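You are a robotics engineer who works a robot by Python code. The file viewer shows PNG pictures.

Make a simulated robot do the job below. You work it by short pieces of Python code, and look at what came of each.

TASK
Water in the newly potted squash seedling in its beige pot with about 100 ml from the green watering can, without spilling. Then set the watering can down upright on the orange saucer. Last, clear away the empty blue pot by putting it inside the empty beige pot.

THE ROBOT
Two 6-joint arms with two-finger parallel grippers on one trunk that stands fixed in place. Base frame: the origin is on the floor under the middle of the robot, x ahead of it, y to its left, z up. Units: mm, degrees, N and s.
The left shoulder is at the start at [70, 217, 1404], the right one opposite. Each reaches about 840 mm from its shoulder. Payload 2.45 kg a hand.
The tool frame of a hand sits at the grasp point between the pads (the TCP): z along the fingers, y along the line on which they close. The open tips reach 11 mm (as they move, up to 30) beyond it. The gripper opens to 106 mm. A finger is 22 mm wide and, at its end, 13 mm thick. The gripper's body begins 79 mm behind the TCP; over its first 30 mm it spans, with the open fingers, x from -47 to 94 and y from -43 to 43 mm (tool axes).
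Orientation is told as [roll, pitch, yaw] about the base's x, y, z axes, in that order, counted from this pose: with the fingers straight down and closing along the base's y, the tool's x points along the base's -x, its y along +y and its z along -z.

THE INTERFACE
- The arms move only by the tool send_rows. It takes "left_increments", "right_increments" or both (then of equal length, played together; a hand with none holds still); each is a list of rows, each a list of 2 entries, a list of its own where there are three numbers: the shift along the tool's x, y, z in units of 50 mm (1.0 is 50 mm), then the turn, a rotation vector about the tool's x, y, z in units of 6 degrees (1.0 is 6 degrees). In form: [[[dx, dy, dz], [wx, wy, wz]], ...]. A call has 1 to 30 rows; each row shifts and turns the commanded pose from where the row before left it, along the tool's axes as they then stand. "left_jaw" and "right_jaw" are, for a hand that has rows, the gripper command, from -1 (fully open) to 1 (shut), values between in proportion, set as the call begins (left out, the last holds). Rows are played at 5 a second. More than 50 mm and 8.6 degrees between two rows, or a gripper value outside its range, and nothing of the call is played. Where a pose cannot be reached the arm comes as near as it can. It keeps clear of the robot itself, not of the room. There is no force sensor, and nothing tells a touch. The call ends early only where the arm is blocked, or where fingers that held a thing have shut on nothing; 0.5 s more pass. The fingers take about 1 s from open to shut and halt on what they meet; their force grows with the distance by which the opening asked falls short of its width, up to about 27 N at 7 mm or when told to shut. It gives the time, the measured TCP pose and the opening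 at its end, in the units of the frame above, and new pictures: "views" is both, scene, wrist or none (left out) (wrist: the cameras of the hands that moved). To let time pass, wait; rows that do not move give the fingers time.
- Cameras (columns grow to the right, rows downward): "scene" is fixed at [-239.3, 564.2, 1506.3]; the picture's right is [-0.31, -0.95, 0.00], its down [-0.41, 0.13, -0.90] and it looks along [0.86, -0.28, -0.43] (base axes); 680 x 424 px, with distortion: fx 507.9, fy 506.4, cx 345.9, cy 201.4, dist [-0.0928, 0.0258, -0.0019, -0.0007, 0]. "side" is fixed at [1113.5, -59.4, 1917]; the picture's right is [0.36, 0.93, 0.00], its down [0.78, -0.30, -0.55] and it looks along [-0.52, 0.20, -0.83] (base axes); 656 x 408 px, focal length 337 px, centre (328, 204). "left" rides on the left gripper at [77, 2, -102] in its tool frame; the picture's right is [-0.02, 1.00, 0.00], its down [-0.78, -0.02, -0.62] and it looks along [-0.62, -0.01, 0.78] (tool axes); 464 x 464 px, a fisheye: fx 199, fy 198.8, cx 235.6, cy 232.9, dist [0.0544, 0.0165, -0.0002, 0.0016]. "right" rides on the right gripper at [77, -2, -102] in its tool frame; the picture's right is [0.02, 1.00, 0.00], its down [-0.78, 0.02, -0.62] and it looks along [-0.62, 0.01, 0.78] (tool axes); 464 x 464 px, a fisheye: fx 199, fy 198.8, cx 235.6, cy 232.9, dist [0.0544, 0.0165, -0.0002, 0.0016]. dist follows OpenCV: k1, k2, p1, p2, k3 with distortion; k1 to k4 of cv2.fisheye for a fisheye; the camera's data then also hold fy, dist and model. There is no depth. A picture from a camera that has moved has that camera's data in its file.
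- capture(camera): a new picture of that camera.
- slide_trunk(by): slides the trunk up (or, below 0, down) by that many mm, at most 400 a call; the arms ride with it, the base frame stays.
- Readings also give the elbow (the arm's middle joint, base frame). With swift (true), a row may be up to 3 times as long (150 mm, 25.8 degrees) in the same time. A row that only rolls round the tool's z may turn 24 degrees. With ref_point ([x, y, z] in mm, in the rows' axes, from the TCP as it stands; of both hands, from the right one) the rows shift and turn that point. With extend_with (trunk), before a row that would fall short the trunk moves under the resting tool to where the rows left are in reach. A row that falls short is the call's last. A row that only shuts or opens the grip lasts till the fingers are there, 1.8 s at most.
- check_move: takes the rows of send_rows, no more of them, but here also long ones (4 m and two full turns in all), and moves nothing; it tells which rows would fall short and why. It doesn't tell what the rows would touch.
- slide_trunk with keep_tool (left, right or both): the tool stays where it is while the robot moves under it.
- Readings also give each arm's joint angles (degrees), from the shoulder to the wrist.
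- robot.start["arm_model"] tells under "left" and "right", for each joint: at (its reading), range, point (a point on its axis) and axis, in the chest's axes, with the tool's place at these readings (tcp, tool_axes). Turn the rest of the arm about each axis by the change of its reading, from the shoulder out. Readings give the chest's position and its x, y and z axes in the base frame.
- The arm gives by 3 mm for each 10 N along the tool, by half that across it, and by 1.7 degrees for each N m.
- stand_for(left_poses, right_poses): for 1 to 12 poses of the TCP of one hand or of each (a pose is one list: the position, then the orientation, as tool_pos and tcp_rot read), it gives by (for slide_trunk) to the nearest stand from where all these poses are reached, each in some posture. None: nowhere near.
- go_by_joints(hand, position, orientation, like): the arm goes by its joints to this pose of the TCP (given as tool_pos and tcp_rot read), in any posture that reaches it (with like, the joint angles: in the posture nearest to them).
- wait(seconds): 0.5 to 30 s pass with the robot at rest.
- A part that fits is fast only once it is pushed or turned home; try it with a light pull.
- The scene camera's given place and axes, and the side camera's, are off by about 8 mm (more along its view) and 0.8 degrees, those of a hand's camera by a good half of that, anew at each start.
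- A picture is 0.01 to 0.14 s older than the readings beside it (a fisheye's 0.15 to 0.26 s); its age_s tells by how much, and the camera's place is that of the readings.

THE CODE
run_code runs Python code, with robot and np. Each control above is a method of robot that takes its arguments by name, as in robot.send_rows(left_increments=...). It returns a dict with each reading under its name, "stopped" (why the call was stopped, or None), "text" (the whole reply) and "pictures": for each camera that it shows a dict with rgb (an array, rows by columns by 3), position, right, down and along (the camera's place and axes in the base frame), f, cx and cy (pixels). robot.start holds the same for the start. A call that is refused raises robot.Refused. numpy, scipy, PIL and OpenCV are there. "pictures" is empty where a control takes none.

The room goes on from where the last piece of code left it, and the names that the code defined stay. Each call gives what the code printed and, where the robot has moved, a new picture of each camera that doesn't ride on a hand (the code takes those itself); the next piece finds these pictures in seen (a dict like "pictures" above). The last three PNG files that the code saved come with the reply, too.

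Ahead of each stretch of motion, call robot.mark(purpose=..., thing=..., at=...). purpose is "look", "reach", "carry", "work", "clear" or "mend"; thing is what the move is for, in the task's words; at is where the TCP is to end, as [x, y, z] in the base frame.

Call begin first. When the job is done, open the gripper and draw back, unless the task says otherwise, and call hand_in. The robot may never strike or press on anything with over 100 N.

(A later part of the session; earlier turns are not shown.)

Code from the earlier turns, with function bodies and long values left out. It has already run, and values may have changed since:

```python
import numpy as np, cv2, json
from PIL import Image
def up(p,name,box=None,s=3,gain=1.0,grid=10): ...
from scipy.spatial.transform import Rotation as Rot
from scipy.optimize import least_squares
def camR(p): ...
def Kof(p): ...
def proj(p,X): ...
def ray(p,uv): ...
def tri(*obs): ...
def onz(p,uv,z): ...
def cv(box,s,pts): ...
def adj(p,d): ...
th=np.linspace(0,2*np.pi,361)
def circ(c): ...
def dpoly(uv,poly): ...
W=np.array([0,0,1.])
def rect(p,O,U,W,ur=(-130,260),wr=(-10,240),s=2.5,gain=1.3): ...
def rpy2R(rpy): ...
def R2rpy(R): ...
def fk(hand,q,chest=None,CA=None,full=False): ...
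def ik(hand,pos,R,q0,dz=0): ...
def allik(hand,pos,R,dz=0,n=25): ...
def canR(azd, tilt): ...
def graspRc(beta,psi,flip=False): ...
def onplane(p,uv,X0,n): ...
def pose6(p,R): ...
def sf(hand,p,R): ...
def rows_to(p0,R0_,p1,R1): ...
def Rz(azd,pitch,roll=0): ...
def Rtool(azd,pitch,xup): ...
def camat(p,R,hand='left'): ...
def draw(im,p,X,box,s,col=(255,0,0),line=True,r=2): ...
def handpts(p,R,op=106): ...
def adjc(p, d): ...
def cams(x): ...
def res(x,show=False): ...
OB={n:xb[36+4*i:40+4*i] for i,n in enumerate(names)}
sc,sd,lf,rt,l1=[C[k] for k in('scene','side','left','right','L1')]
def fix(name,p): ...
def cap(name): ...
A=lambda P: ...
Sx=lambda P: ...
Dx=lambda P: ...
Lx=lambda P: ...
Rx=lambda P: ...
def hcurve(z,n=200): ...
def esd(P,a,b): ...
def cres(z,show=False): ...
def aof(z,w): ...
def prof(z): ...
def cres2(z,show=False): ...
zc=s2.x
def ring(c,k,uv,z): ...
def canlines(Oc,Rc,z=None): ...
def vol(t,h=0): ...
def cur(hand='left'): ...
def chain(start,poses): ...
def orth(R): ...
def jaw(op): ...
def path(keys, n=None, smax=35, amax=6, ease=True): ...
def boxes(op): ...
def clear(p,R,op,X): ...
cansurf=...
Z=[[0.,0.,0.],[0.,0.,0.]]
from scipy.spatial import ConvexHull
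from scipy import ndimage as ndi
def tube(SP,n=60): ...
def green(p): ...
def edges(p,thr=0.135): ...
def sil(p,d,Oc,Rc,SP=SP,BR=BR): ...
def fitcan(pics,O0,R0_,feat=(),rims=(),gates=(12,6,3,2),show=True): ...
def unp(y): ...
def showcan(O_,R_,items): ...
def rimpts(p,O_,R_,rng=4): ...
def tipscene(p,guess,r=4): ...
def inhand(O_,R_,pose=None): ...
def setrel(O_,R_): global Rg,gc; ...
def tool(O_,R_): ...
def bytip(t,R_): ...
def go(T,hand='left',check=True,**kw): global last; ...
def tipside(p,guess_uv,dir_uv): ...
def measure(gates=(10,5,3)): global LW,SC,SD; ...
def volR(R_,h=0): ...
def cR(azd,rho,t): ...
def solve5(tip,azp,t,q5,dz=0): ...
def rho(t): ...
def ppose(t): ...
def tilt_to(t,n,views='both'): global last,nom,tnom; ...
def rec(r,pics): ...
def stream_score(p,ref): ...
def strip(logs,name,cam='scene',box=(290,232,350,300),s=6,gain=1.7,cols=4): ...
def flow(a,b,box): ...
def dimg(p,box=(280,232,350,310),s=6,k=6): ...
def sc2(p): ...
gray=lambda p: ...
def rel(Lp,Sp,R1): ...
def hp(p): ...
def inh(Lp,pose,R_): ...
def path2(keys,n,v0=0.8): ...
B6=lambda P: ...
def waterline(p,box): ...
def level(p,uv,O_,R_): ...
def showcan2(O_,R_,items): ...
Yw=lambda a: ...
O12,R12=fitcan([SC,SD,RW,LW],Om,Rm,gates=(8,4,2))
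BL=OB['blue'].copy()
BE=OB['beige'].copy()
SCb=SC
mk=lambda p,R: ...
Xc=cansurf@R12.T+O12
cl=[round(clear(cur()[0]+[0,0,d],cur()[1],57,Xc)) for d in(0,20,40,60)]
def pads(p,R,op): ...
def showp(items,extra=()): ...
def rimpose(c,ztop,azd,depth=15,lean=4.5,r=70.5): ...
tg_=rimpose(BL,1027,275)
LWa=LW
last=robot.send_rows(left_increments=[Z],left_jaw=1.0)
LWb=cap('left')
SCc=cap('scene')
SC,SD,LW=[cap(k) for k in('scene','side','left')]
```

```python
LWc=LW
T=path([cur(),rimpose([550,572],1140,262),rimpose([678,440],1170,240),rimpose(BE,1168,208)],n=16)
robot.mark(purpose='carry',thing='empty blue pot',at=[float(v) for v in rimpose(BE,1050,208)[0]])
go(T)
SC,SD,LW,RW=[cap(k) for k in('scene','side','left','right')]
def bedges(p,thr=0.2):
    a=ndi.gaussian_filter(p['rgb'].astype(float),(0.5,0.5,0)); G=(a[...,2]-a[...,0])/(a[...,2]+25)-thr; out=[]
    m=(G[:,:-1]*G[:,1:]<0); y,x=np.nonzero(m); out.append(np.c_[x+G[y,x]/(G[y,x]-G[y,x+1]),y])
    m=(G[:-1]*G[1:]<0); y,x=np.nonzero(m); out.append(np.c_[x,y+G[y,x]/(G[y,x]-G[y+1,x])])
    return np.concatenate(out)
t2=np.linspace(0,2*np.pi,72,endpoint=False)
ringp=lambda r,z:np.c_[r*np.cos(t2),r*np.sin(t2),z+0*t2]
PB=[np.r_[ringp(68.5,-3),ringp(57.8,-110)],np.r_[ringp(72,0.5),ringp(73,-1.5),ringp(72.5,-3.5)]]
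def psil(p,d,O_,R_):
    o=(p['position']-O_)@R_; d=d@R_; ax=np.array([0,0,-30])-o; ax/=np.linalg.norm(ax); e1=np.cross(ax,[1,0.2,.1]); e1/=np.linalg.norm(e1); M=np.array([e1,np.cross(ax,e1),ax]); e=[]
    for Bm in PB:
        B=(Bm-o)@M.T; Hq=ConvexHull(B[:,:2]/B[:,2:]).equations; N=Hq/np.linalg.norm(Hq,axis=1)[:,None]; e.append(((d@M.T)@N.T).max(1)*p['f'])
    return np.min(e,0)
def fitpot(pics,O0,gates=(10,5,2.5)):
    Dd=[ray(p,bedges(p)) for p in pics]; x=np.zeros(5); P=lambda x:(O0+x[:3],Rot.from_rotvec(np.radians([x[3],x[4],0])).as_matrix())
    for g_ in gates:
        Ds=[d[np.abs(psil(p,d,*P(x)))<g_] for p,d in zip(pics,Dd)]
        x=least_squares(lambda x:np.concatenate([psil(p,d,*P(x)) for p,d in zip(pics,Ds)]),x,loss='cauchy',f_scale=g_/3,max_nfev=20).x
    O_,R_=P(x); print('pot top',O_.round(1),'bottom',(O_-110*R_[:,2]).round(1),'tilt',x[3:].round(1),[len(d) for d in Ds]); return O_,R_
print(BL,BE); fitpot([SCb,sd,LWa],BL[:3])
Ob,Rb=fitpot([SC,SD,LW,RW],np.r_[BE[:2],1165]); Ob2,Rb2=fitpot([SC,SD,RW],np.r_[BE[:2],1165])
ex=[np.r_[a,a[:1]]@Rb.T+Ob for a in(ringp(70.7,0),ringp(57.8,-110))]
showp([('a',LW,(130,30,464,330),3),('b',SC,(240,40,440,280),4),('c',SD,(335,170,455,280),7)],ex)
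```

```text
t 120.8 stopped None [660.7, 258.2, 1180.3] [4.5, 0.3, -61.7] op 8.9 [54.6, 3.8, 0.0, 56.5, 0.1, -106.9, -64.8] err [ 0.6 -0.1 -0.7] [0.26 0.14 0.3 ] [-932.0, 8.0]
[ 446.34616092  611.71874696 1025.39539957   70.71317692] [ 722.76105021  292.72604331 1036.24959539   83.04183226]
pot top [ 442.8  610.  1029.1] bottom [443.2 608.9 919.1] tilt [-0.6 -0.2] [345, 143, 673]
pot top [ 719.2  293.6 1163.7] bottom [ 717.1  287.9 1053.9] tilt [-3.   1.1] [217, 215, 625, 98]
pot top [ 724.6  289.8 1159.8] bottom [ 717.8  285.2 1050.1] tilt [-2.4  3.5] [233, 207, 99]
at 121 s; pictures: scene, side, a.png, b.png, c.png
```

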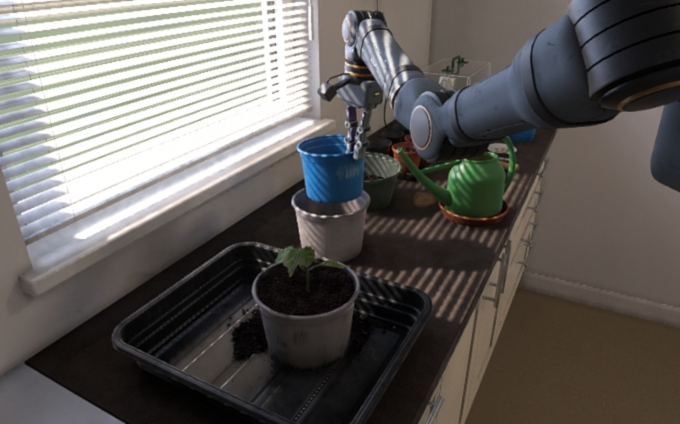

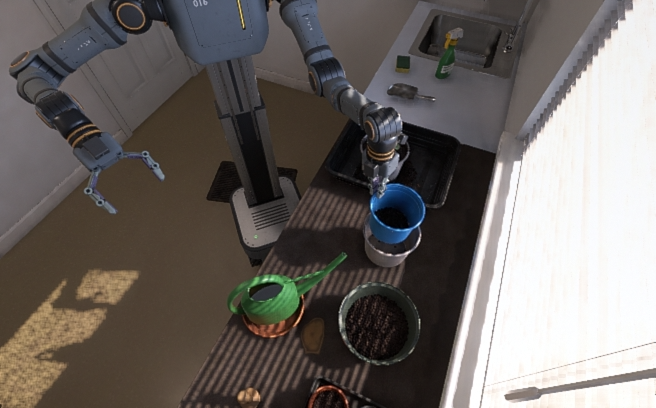

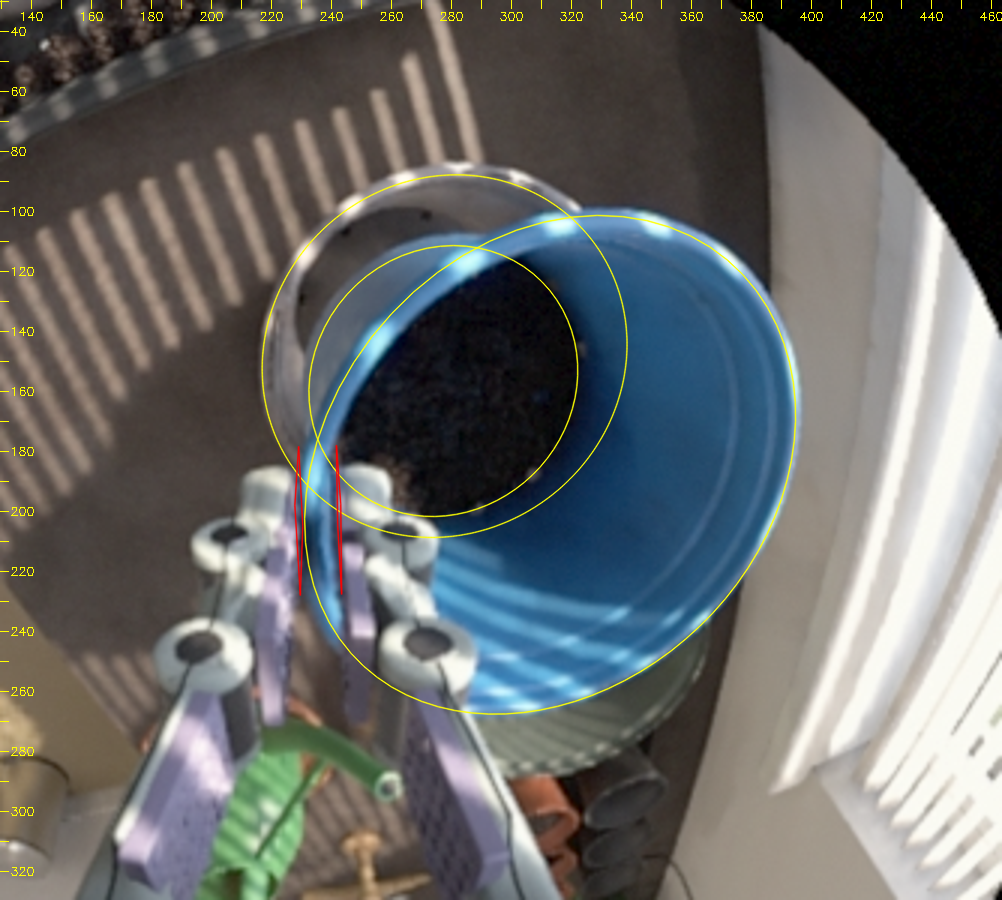

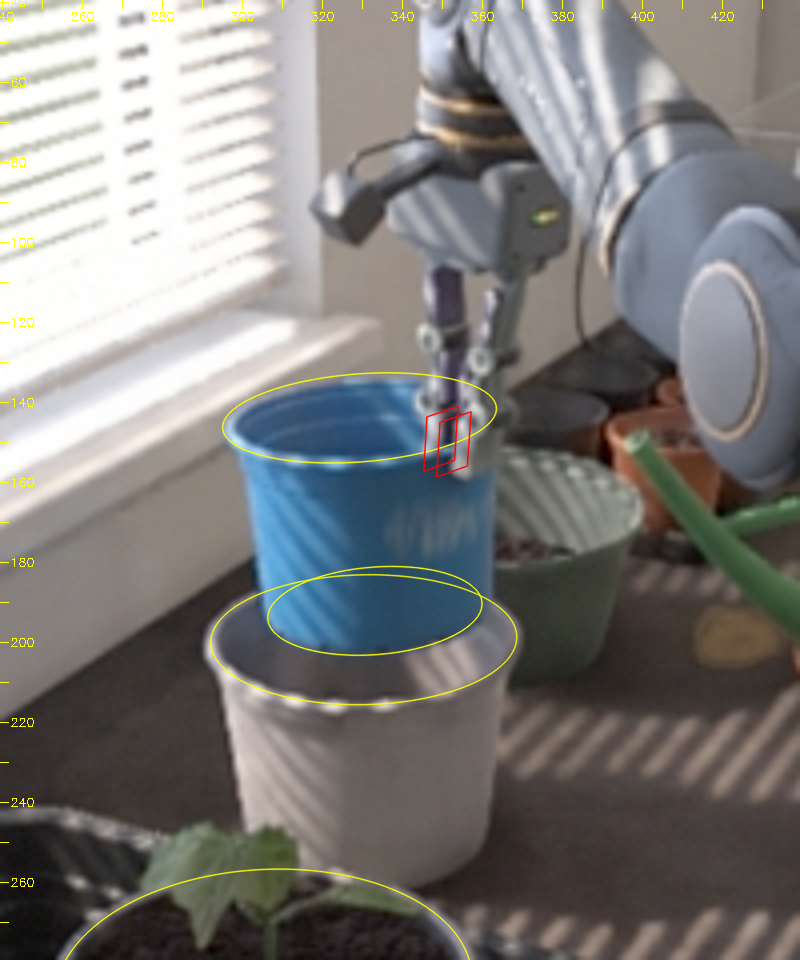

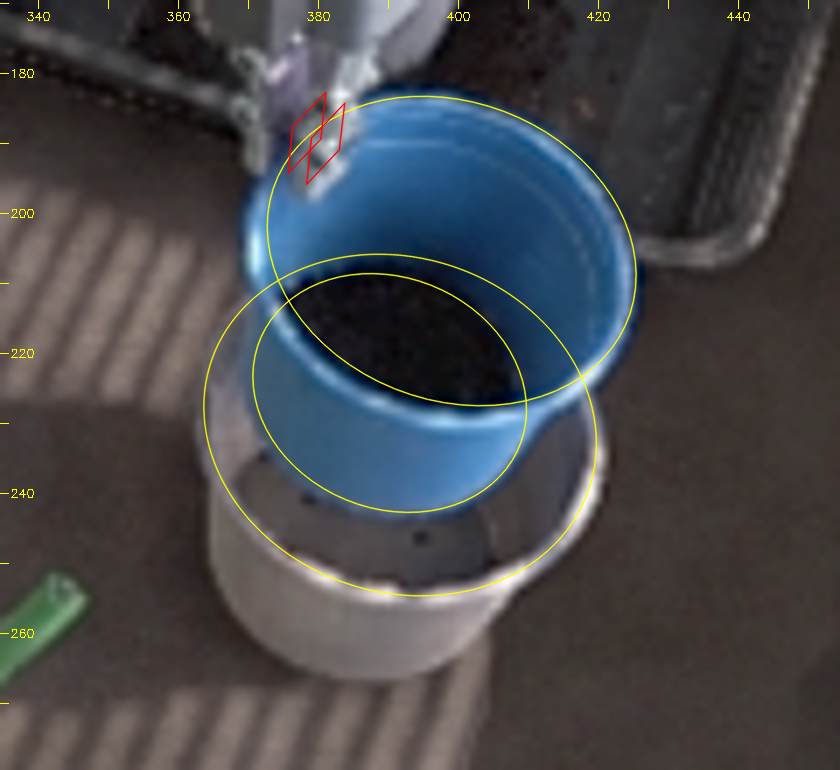

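```python
p,R=cur()
T=path([(p,R),(p+[2.5,3,-50],R),(p+[3,3.5,-111],R)],n=9)
robot.mark(purpose='carry',thing='empty blue pot',at=[float(v) for v in T[-1][0]])
go(T)
SC,SD,LW,RW=[cap(k) for k in('scene','side','left','right')]
showp([('a',LW,(130,30,464,330),3),('b',SC,(270,130,400,280),6),('c',SD,(335,170,455,280),7)])
```

```text
t 124.7 stopped None [663.6, 260.3, 1069.1] [4.6, 0.2, -61.9] op 8.9 [51.3, 3.9, 0.0, 42.5, 0.2, -89.6, -64.9] err [-0.1 -1.4 -0.2] [-0.04 -0.14 -0.2 ] [-932.0, 8.0]
at 125 s; pictures: scene, side, a.png, b.png, c.png
```

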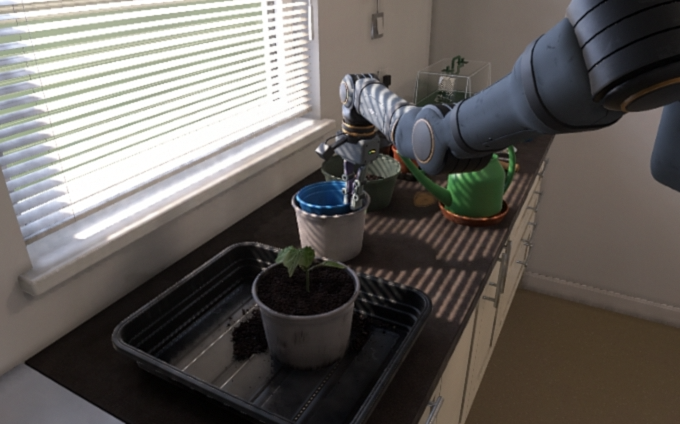

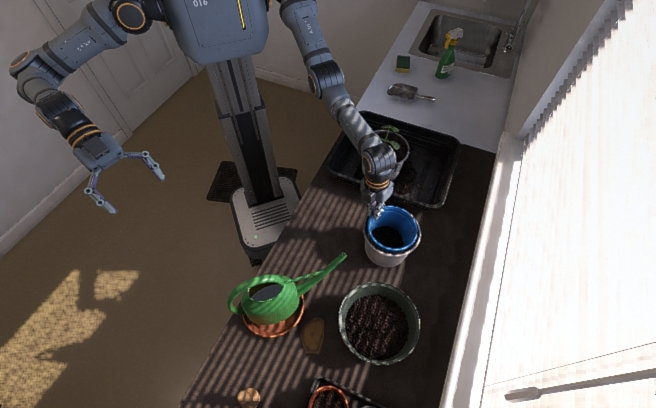

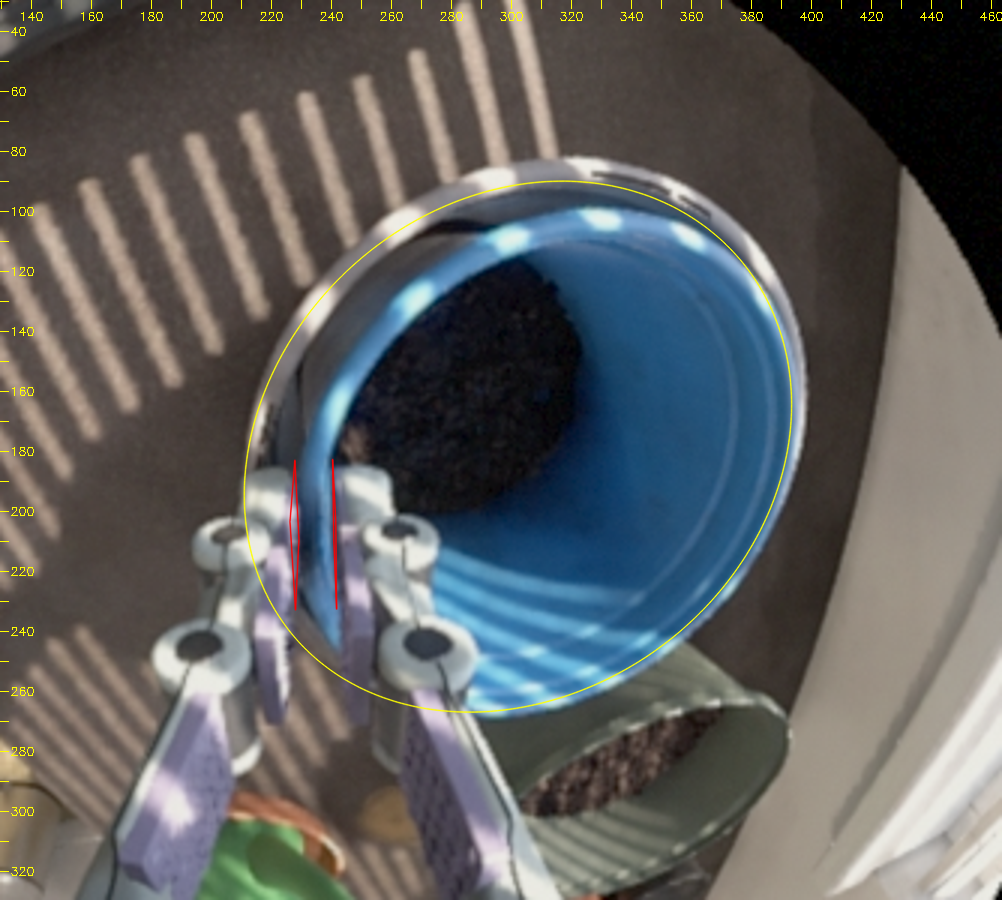

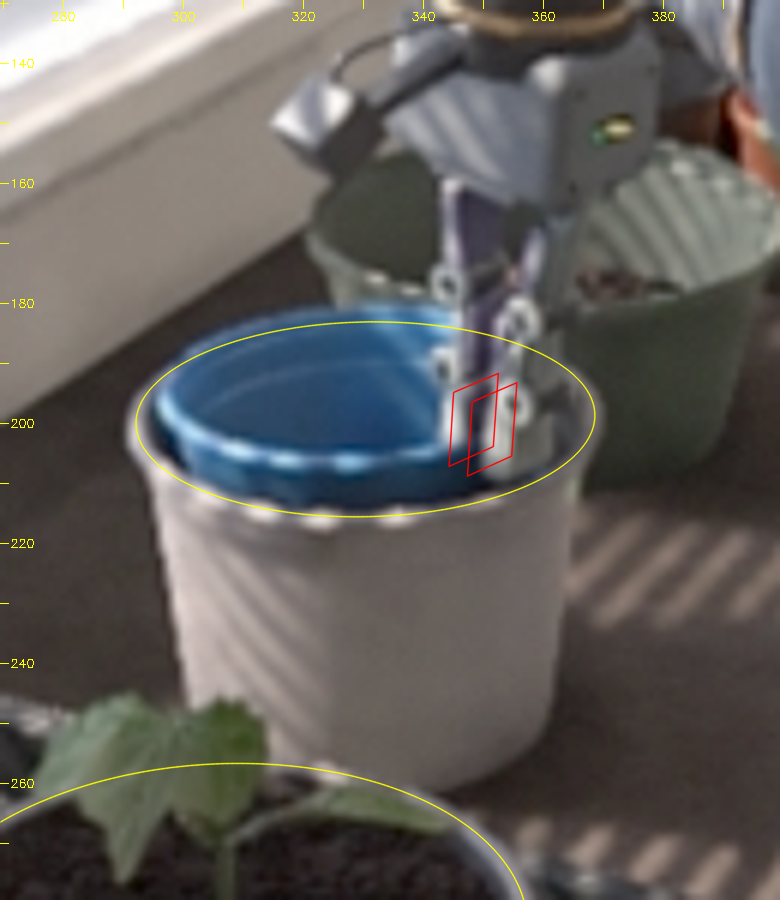

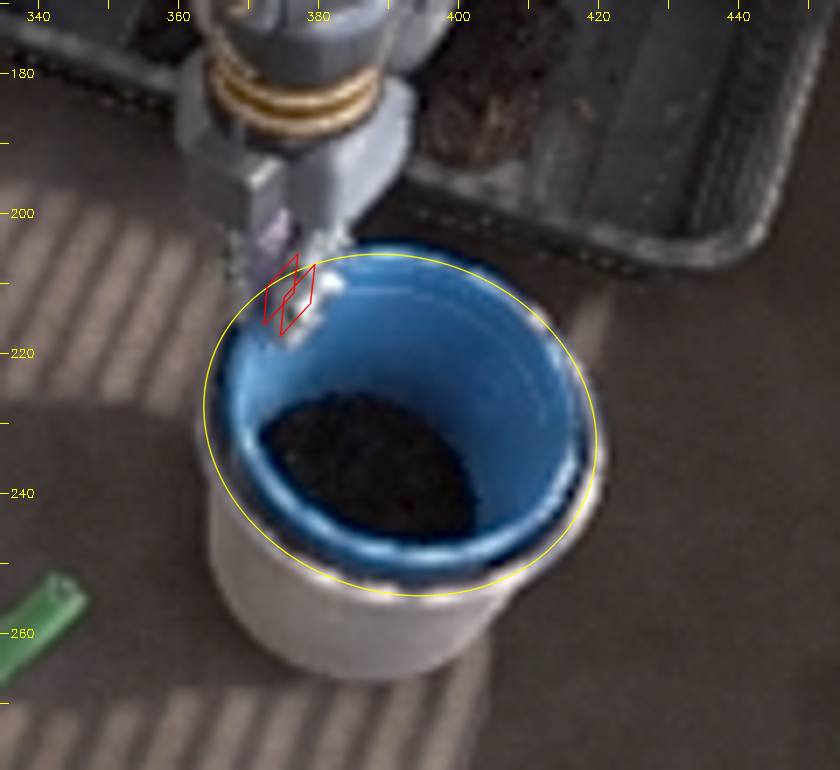

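```python
p,R=cur()
robot.mark(purpose='clear',thing='empty blue pot',at=[570.,260.,1220.])
go([(p,R)]*3+[(p+[0,0,6],R),(p+[-1,0,18],R)],left_jaw=jaw(26),check=False)
p,R=cur(); Rb_=Rot.from_euler('y',-22,degrees=True).as_matrix()@R
go(path([(p,R),(p+[-12,0,50],Rot.from_euler('y',-6,degrees=True).as_matrix()@R),(np.array([570,260,1220.]),Rb_)],n=9),left_jaw=-1.0)
SC,SD,LW,RW=[cap(k) for k in('scene','side','left','right')]
up(LW,'a.png',s=2.2,gain=1.4,grid=0); up(SC,'b.png',(100,100,560,424),s=3,gain=1.5,grid=0)
showp([('c',SD,(210,100,470,380),4)],[circ(OB['saucer']),circ(OB['bowl'])])
print('level',level(SD,waterline(SD,(256,278,272,299)),O12-[0,1,3],canR(89.9,0)))
```

```text
t 127.7 stopped None [660.9, 261.7, 1086.4] [4.6, 0.3, -61.9] op 26.5 [50.6, 4.0, 0.0, 46.8, 0.3, -93.3, -64.9] err [-1.7  1.4 -0.7] [ 0.09  0.05 -0.  ] [-932.0, 8.0]
t 130.9 stopped None [570.8, 260.5, 1220.6] [24.3, -10.1, -63.6] op 105.6 [25.9, 9.7, 0.0, 109.8, 7.9, -109.3, -59.2] err [0.8 0.5 0.6] [-0.15 -0.19 -0.02] [-932.0, 8.0]
level [32.  32.4 32.7 32.  30.4 31.9 33.2 31.4 32.5 31.1 30.4 31.6 28.5]
at 132 s; pictures: scene, side, a.png, b.png, c.png
```

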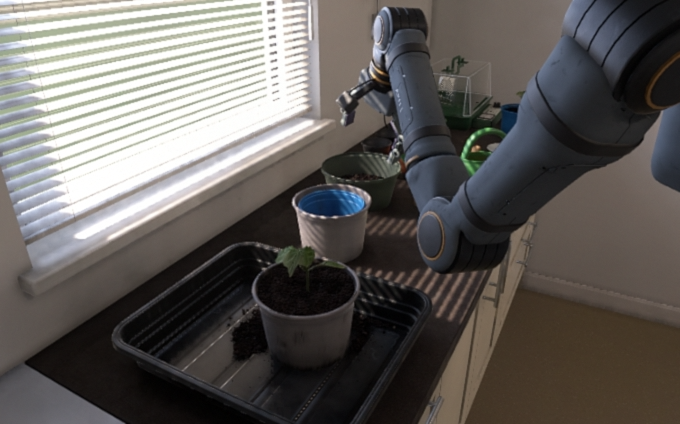

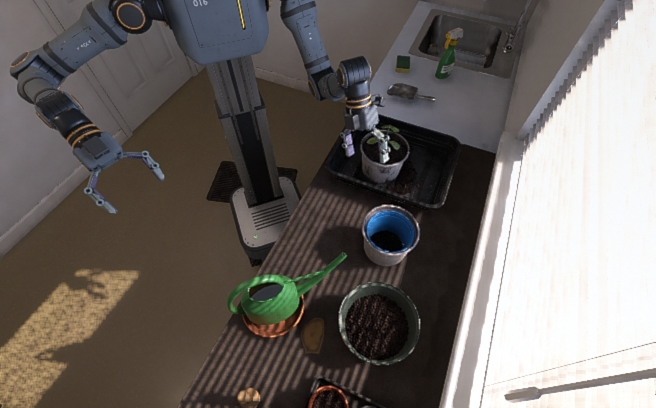

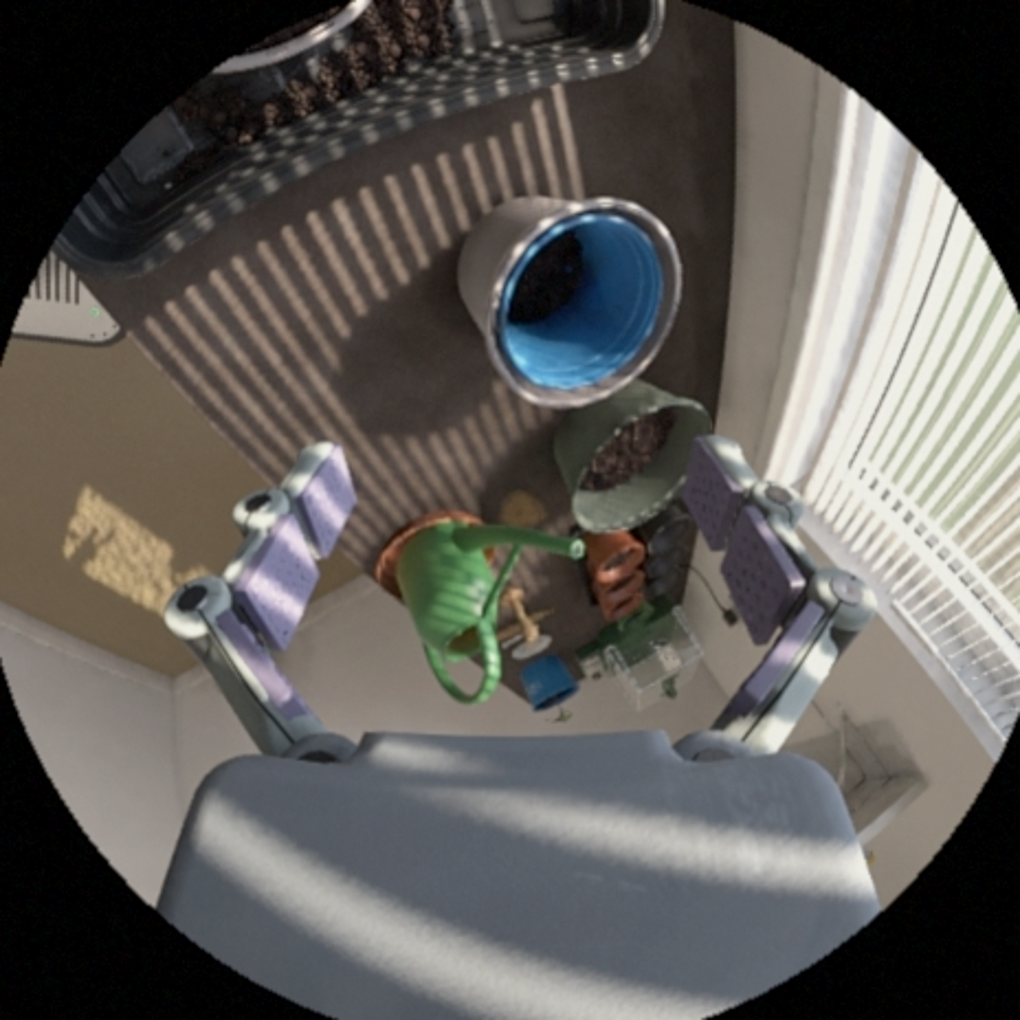

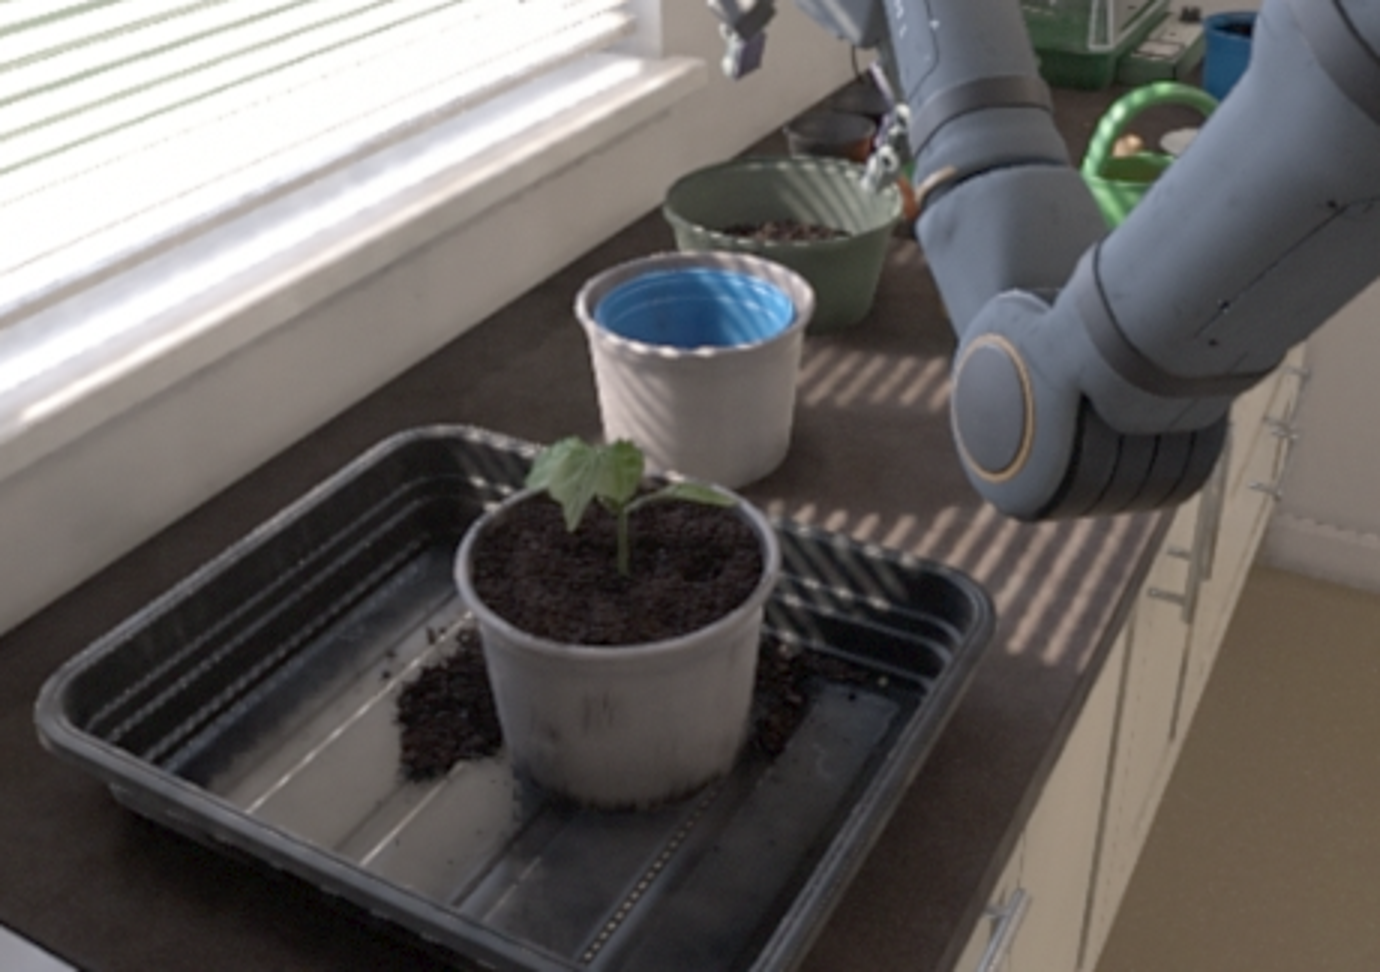

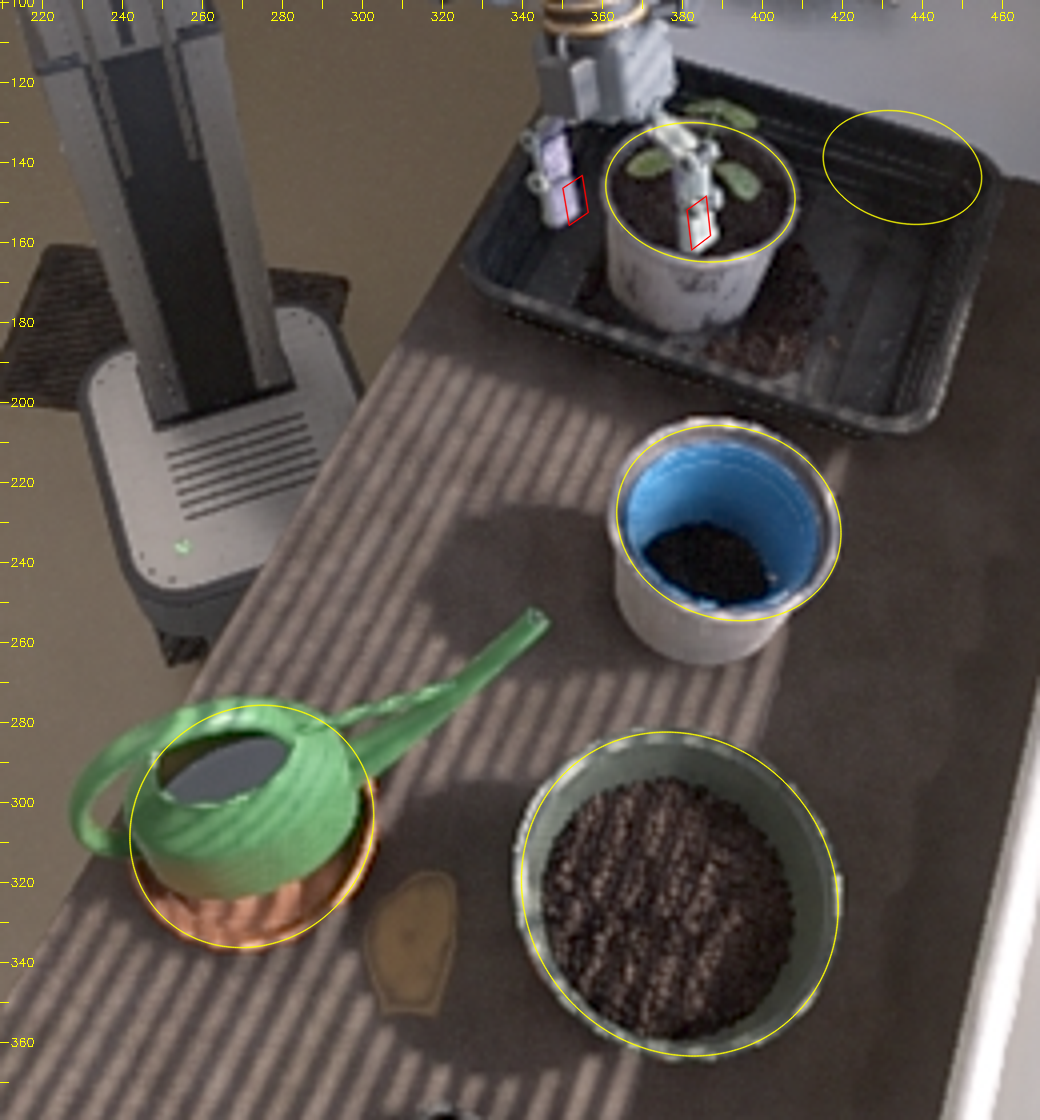

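```python
def reg(p,O_,R_,zfix=True):
    d=ray(p,edges(p)); x=np.zeros(3); P=lambda x:(O_+[x[0],x[1],0],Yw(x[2])@R_)
    for g_ in(3,2):
        ds=d[np.abs(sil(p,d,*P(x)))<g_]; x=least_squares(lambda x:sil(p,ds,*P(x)),x,loss='cauchy',f_scale=.7).x
    return P(x)
wl=waterline(SD,(256,278,272,299))
Oa,Ra_=reg(SD,np.array([778.7,-102,921.]),canR(89.9,0)); print('by outline',Oa.round(1),level(SD,wl,Oa,Ra_).mean())
rp=rimpts(SD,Oa,Ra_,rng=2)
im=up(SD,'a.png',(236,268,302,328),14,1.4)
# near rim: bright ridge per column
I=SD['rgb'].astype(float)[...,1]; rr_=[]
for x_ in range(254,274,2):
    col=SD['rgb'][290:304,x_].astype(float); gch=col[:,1]; lo=gch[:3].mean(); hi=gch[np.argmax(gch>lo+25):][:3].max(); rr_.append((x_,290+np.interp((lo+hi)/2,np.maximum.accumulate(gch),np.arange(14))))
rr_=np.array(rr_); RIN=np.c_[zc[10]+(zc[8]-2.7)*np.cos(th),(zc[5]*zc[8]-2.7)*np.sin(th),zc[9]+0*th]
dx=least_squares(lambda x:dpoly(rr_,proj(SD,RIN@Ra_.T+Oa+[x[0],0,0])),[0.]).x[0]; print('by rim',dx,level(SD,wl,Oa+[dx,0,0],Ra_).mean())
print('sensitivity per mm',level(SD,wl,Oa+[1,0,0],Ra_).mean()-level(SD,wl,Oa,Ra_).mean())
for X in canlines(Oa,Ra_)[1:4]: draw(im,SD,X,np.array([236,268]),14)
Image.fromarray(im).save('a.png')
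```

```text
by outline [ 775.5 -100.2  921. ] 25.015384615384615
by rim -2.7770660488938987 17.792307692307695
sensitivity per mm 2.607692307692311
at 132 s; pictures: a.png
```

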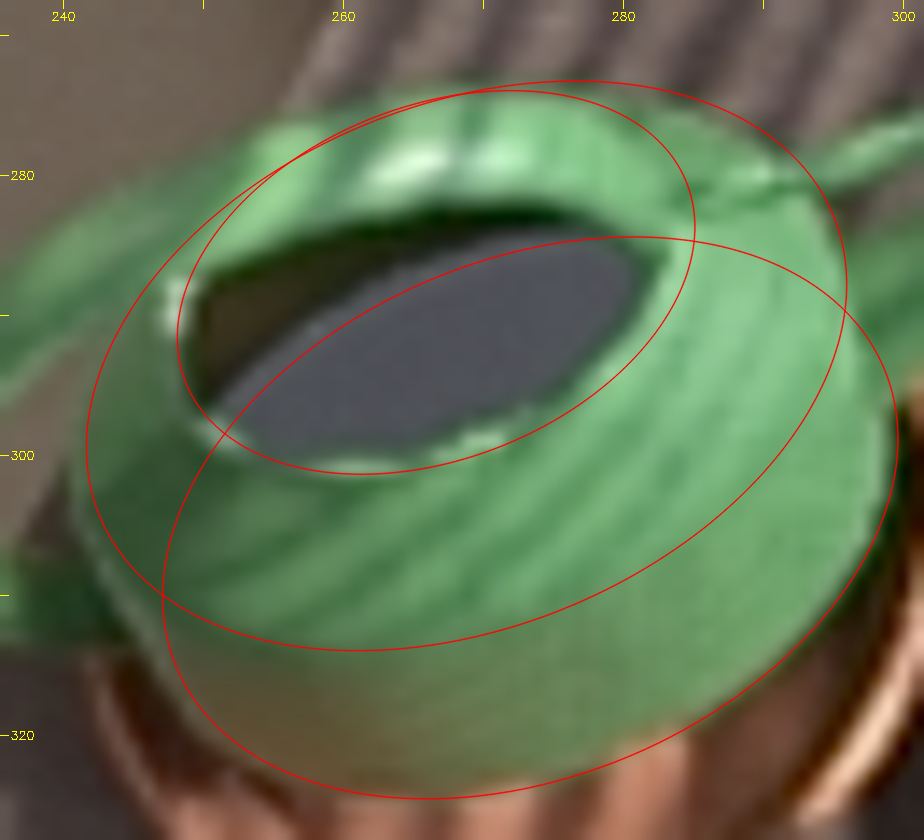

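Request:
hand_in()

```text
Handed in.
```

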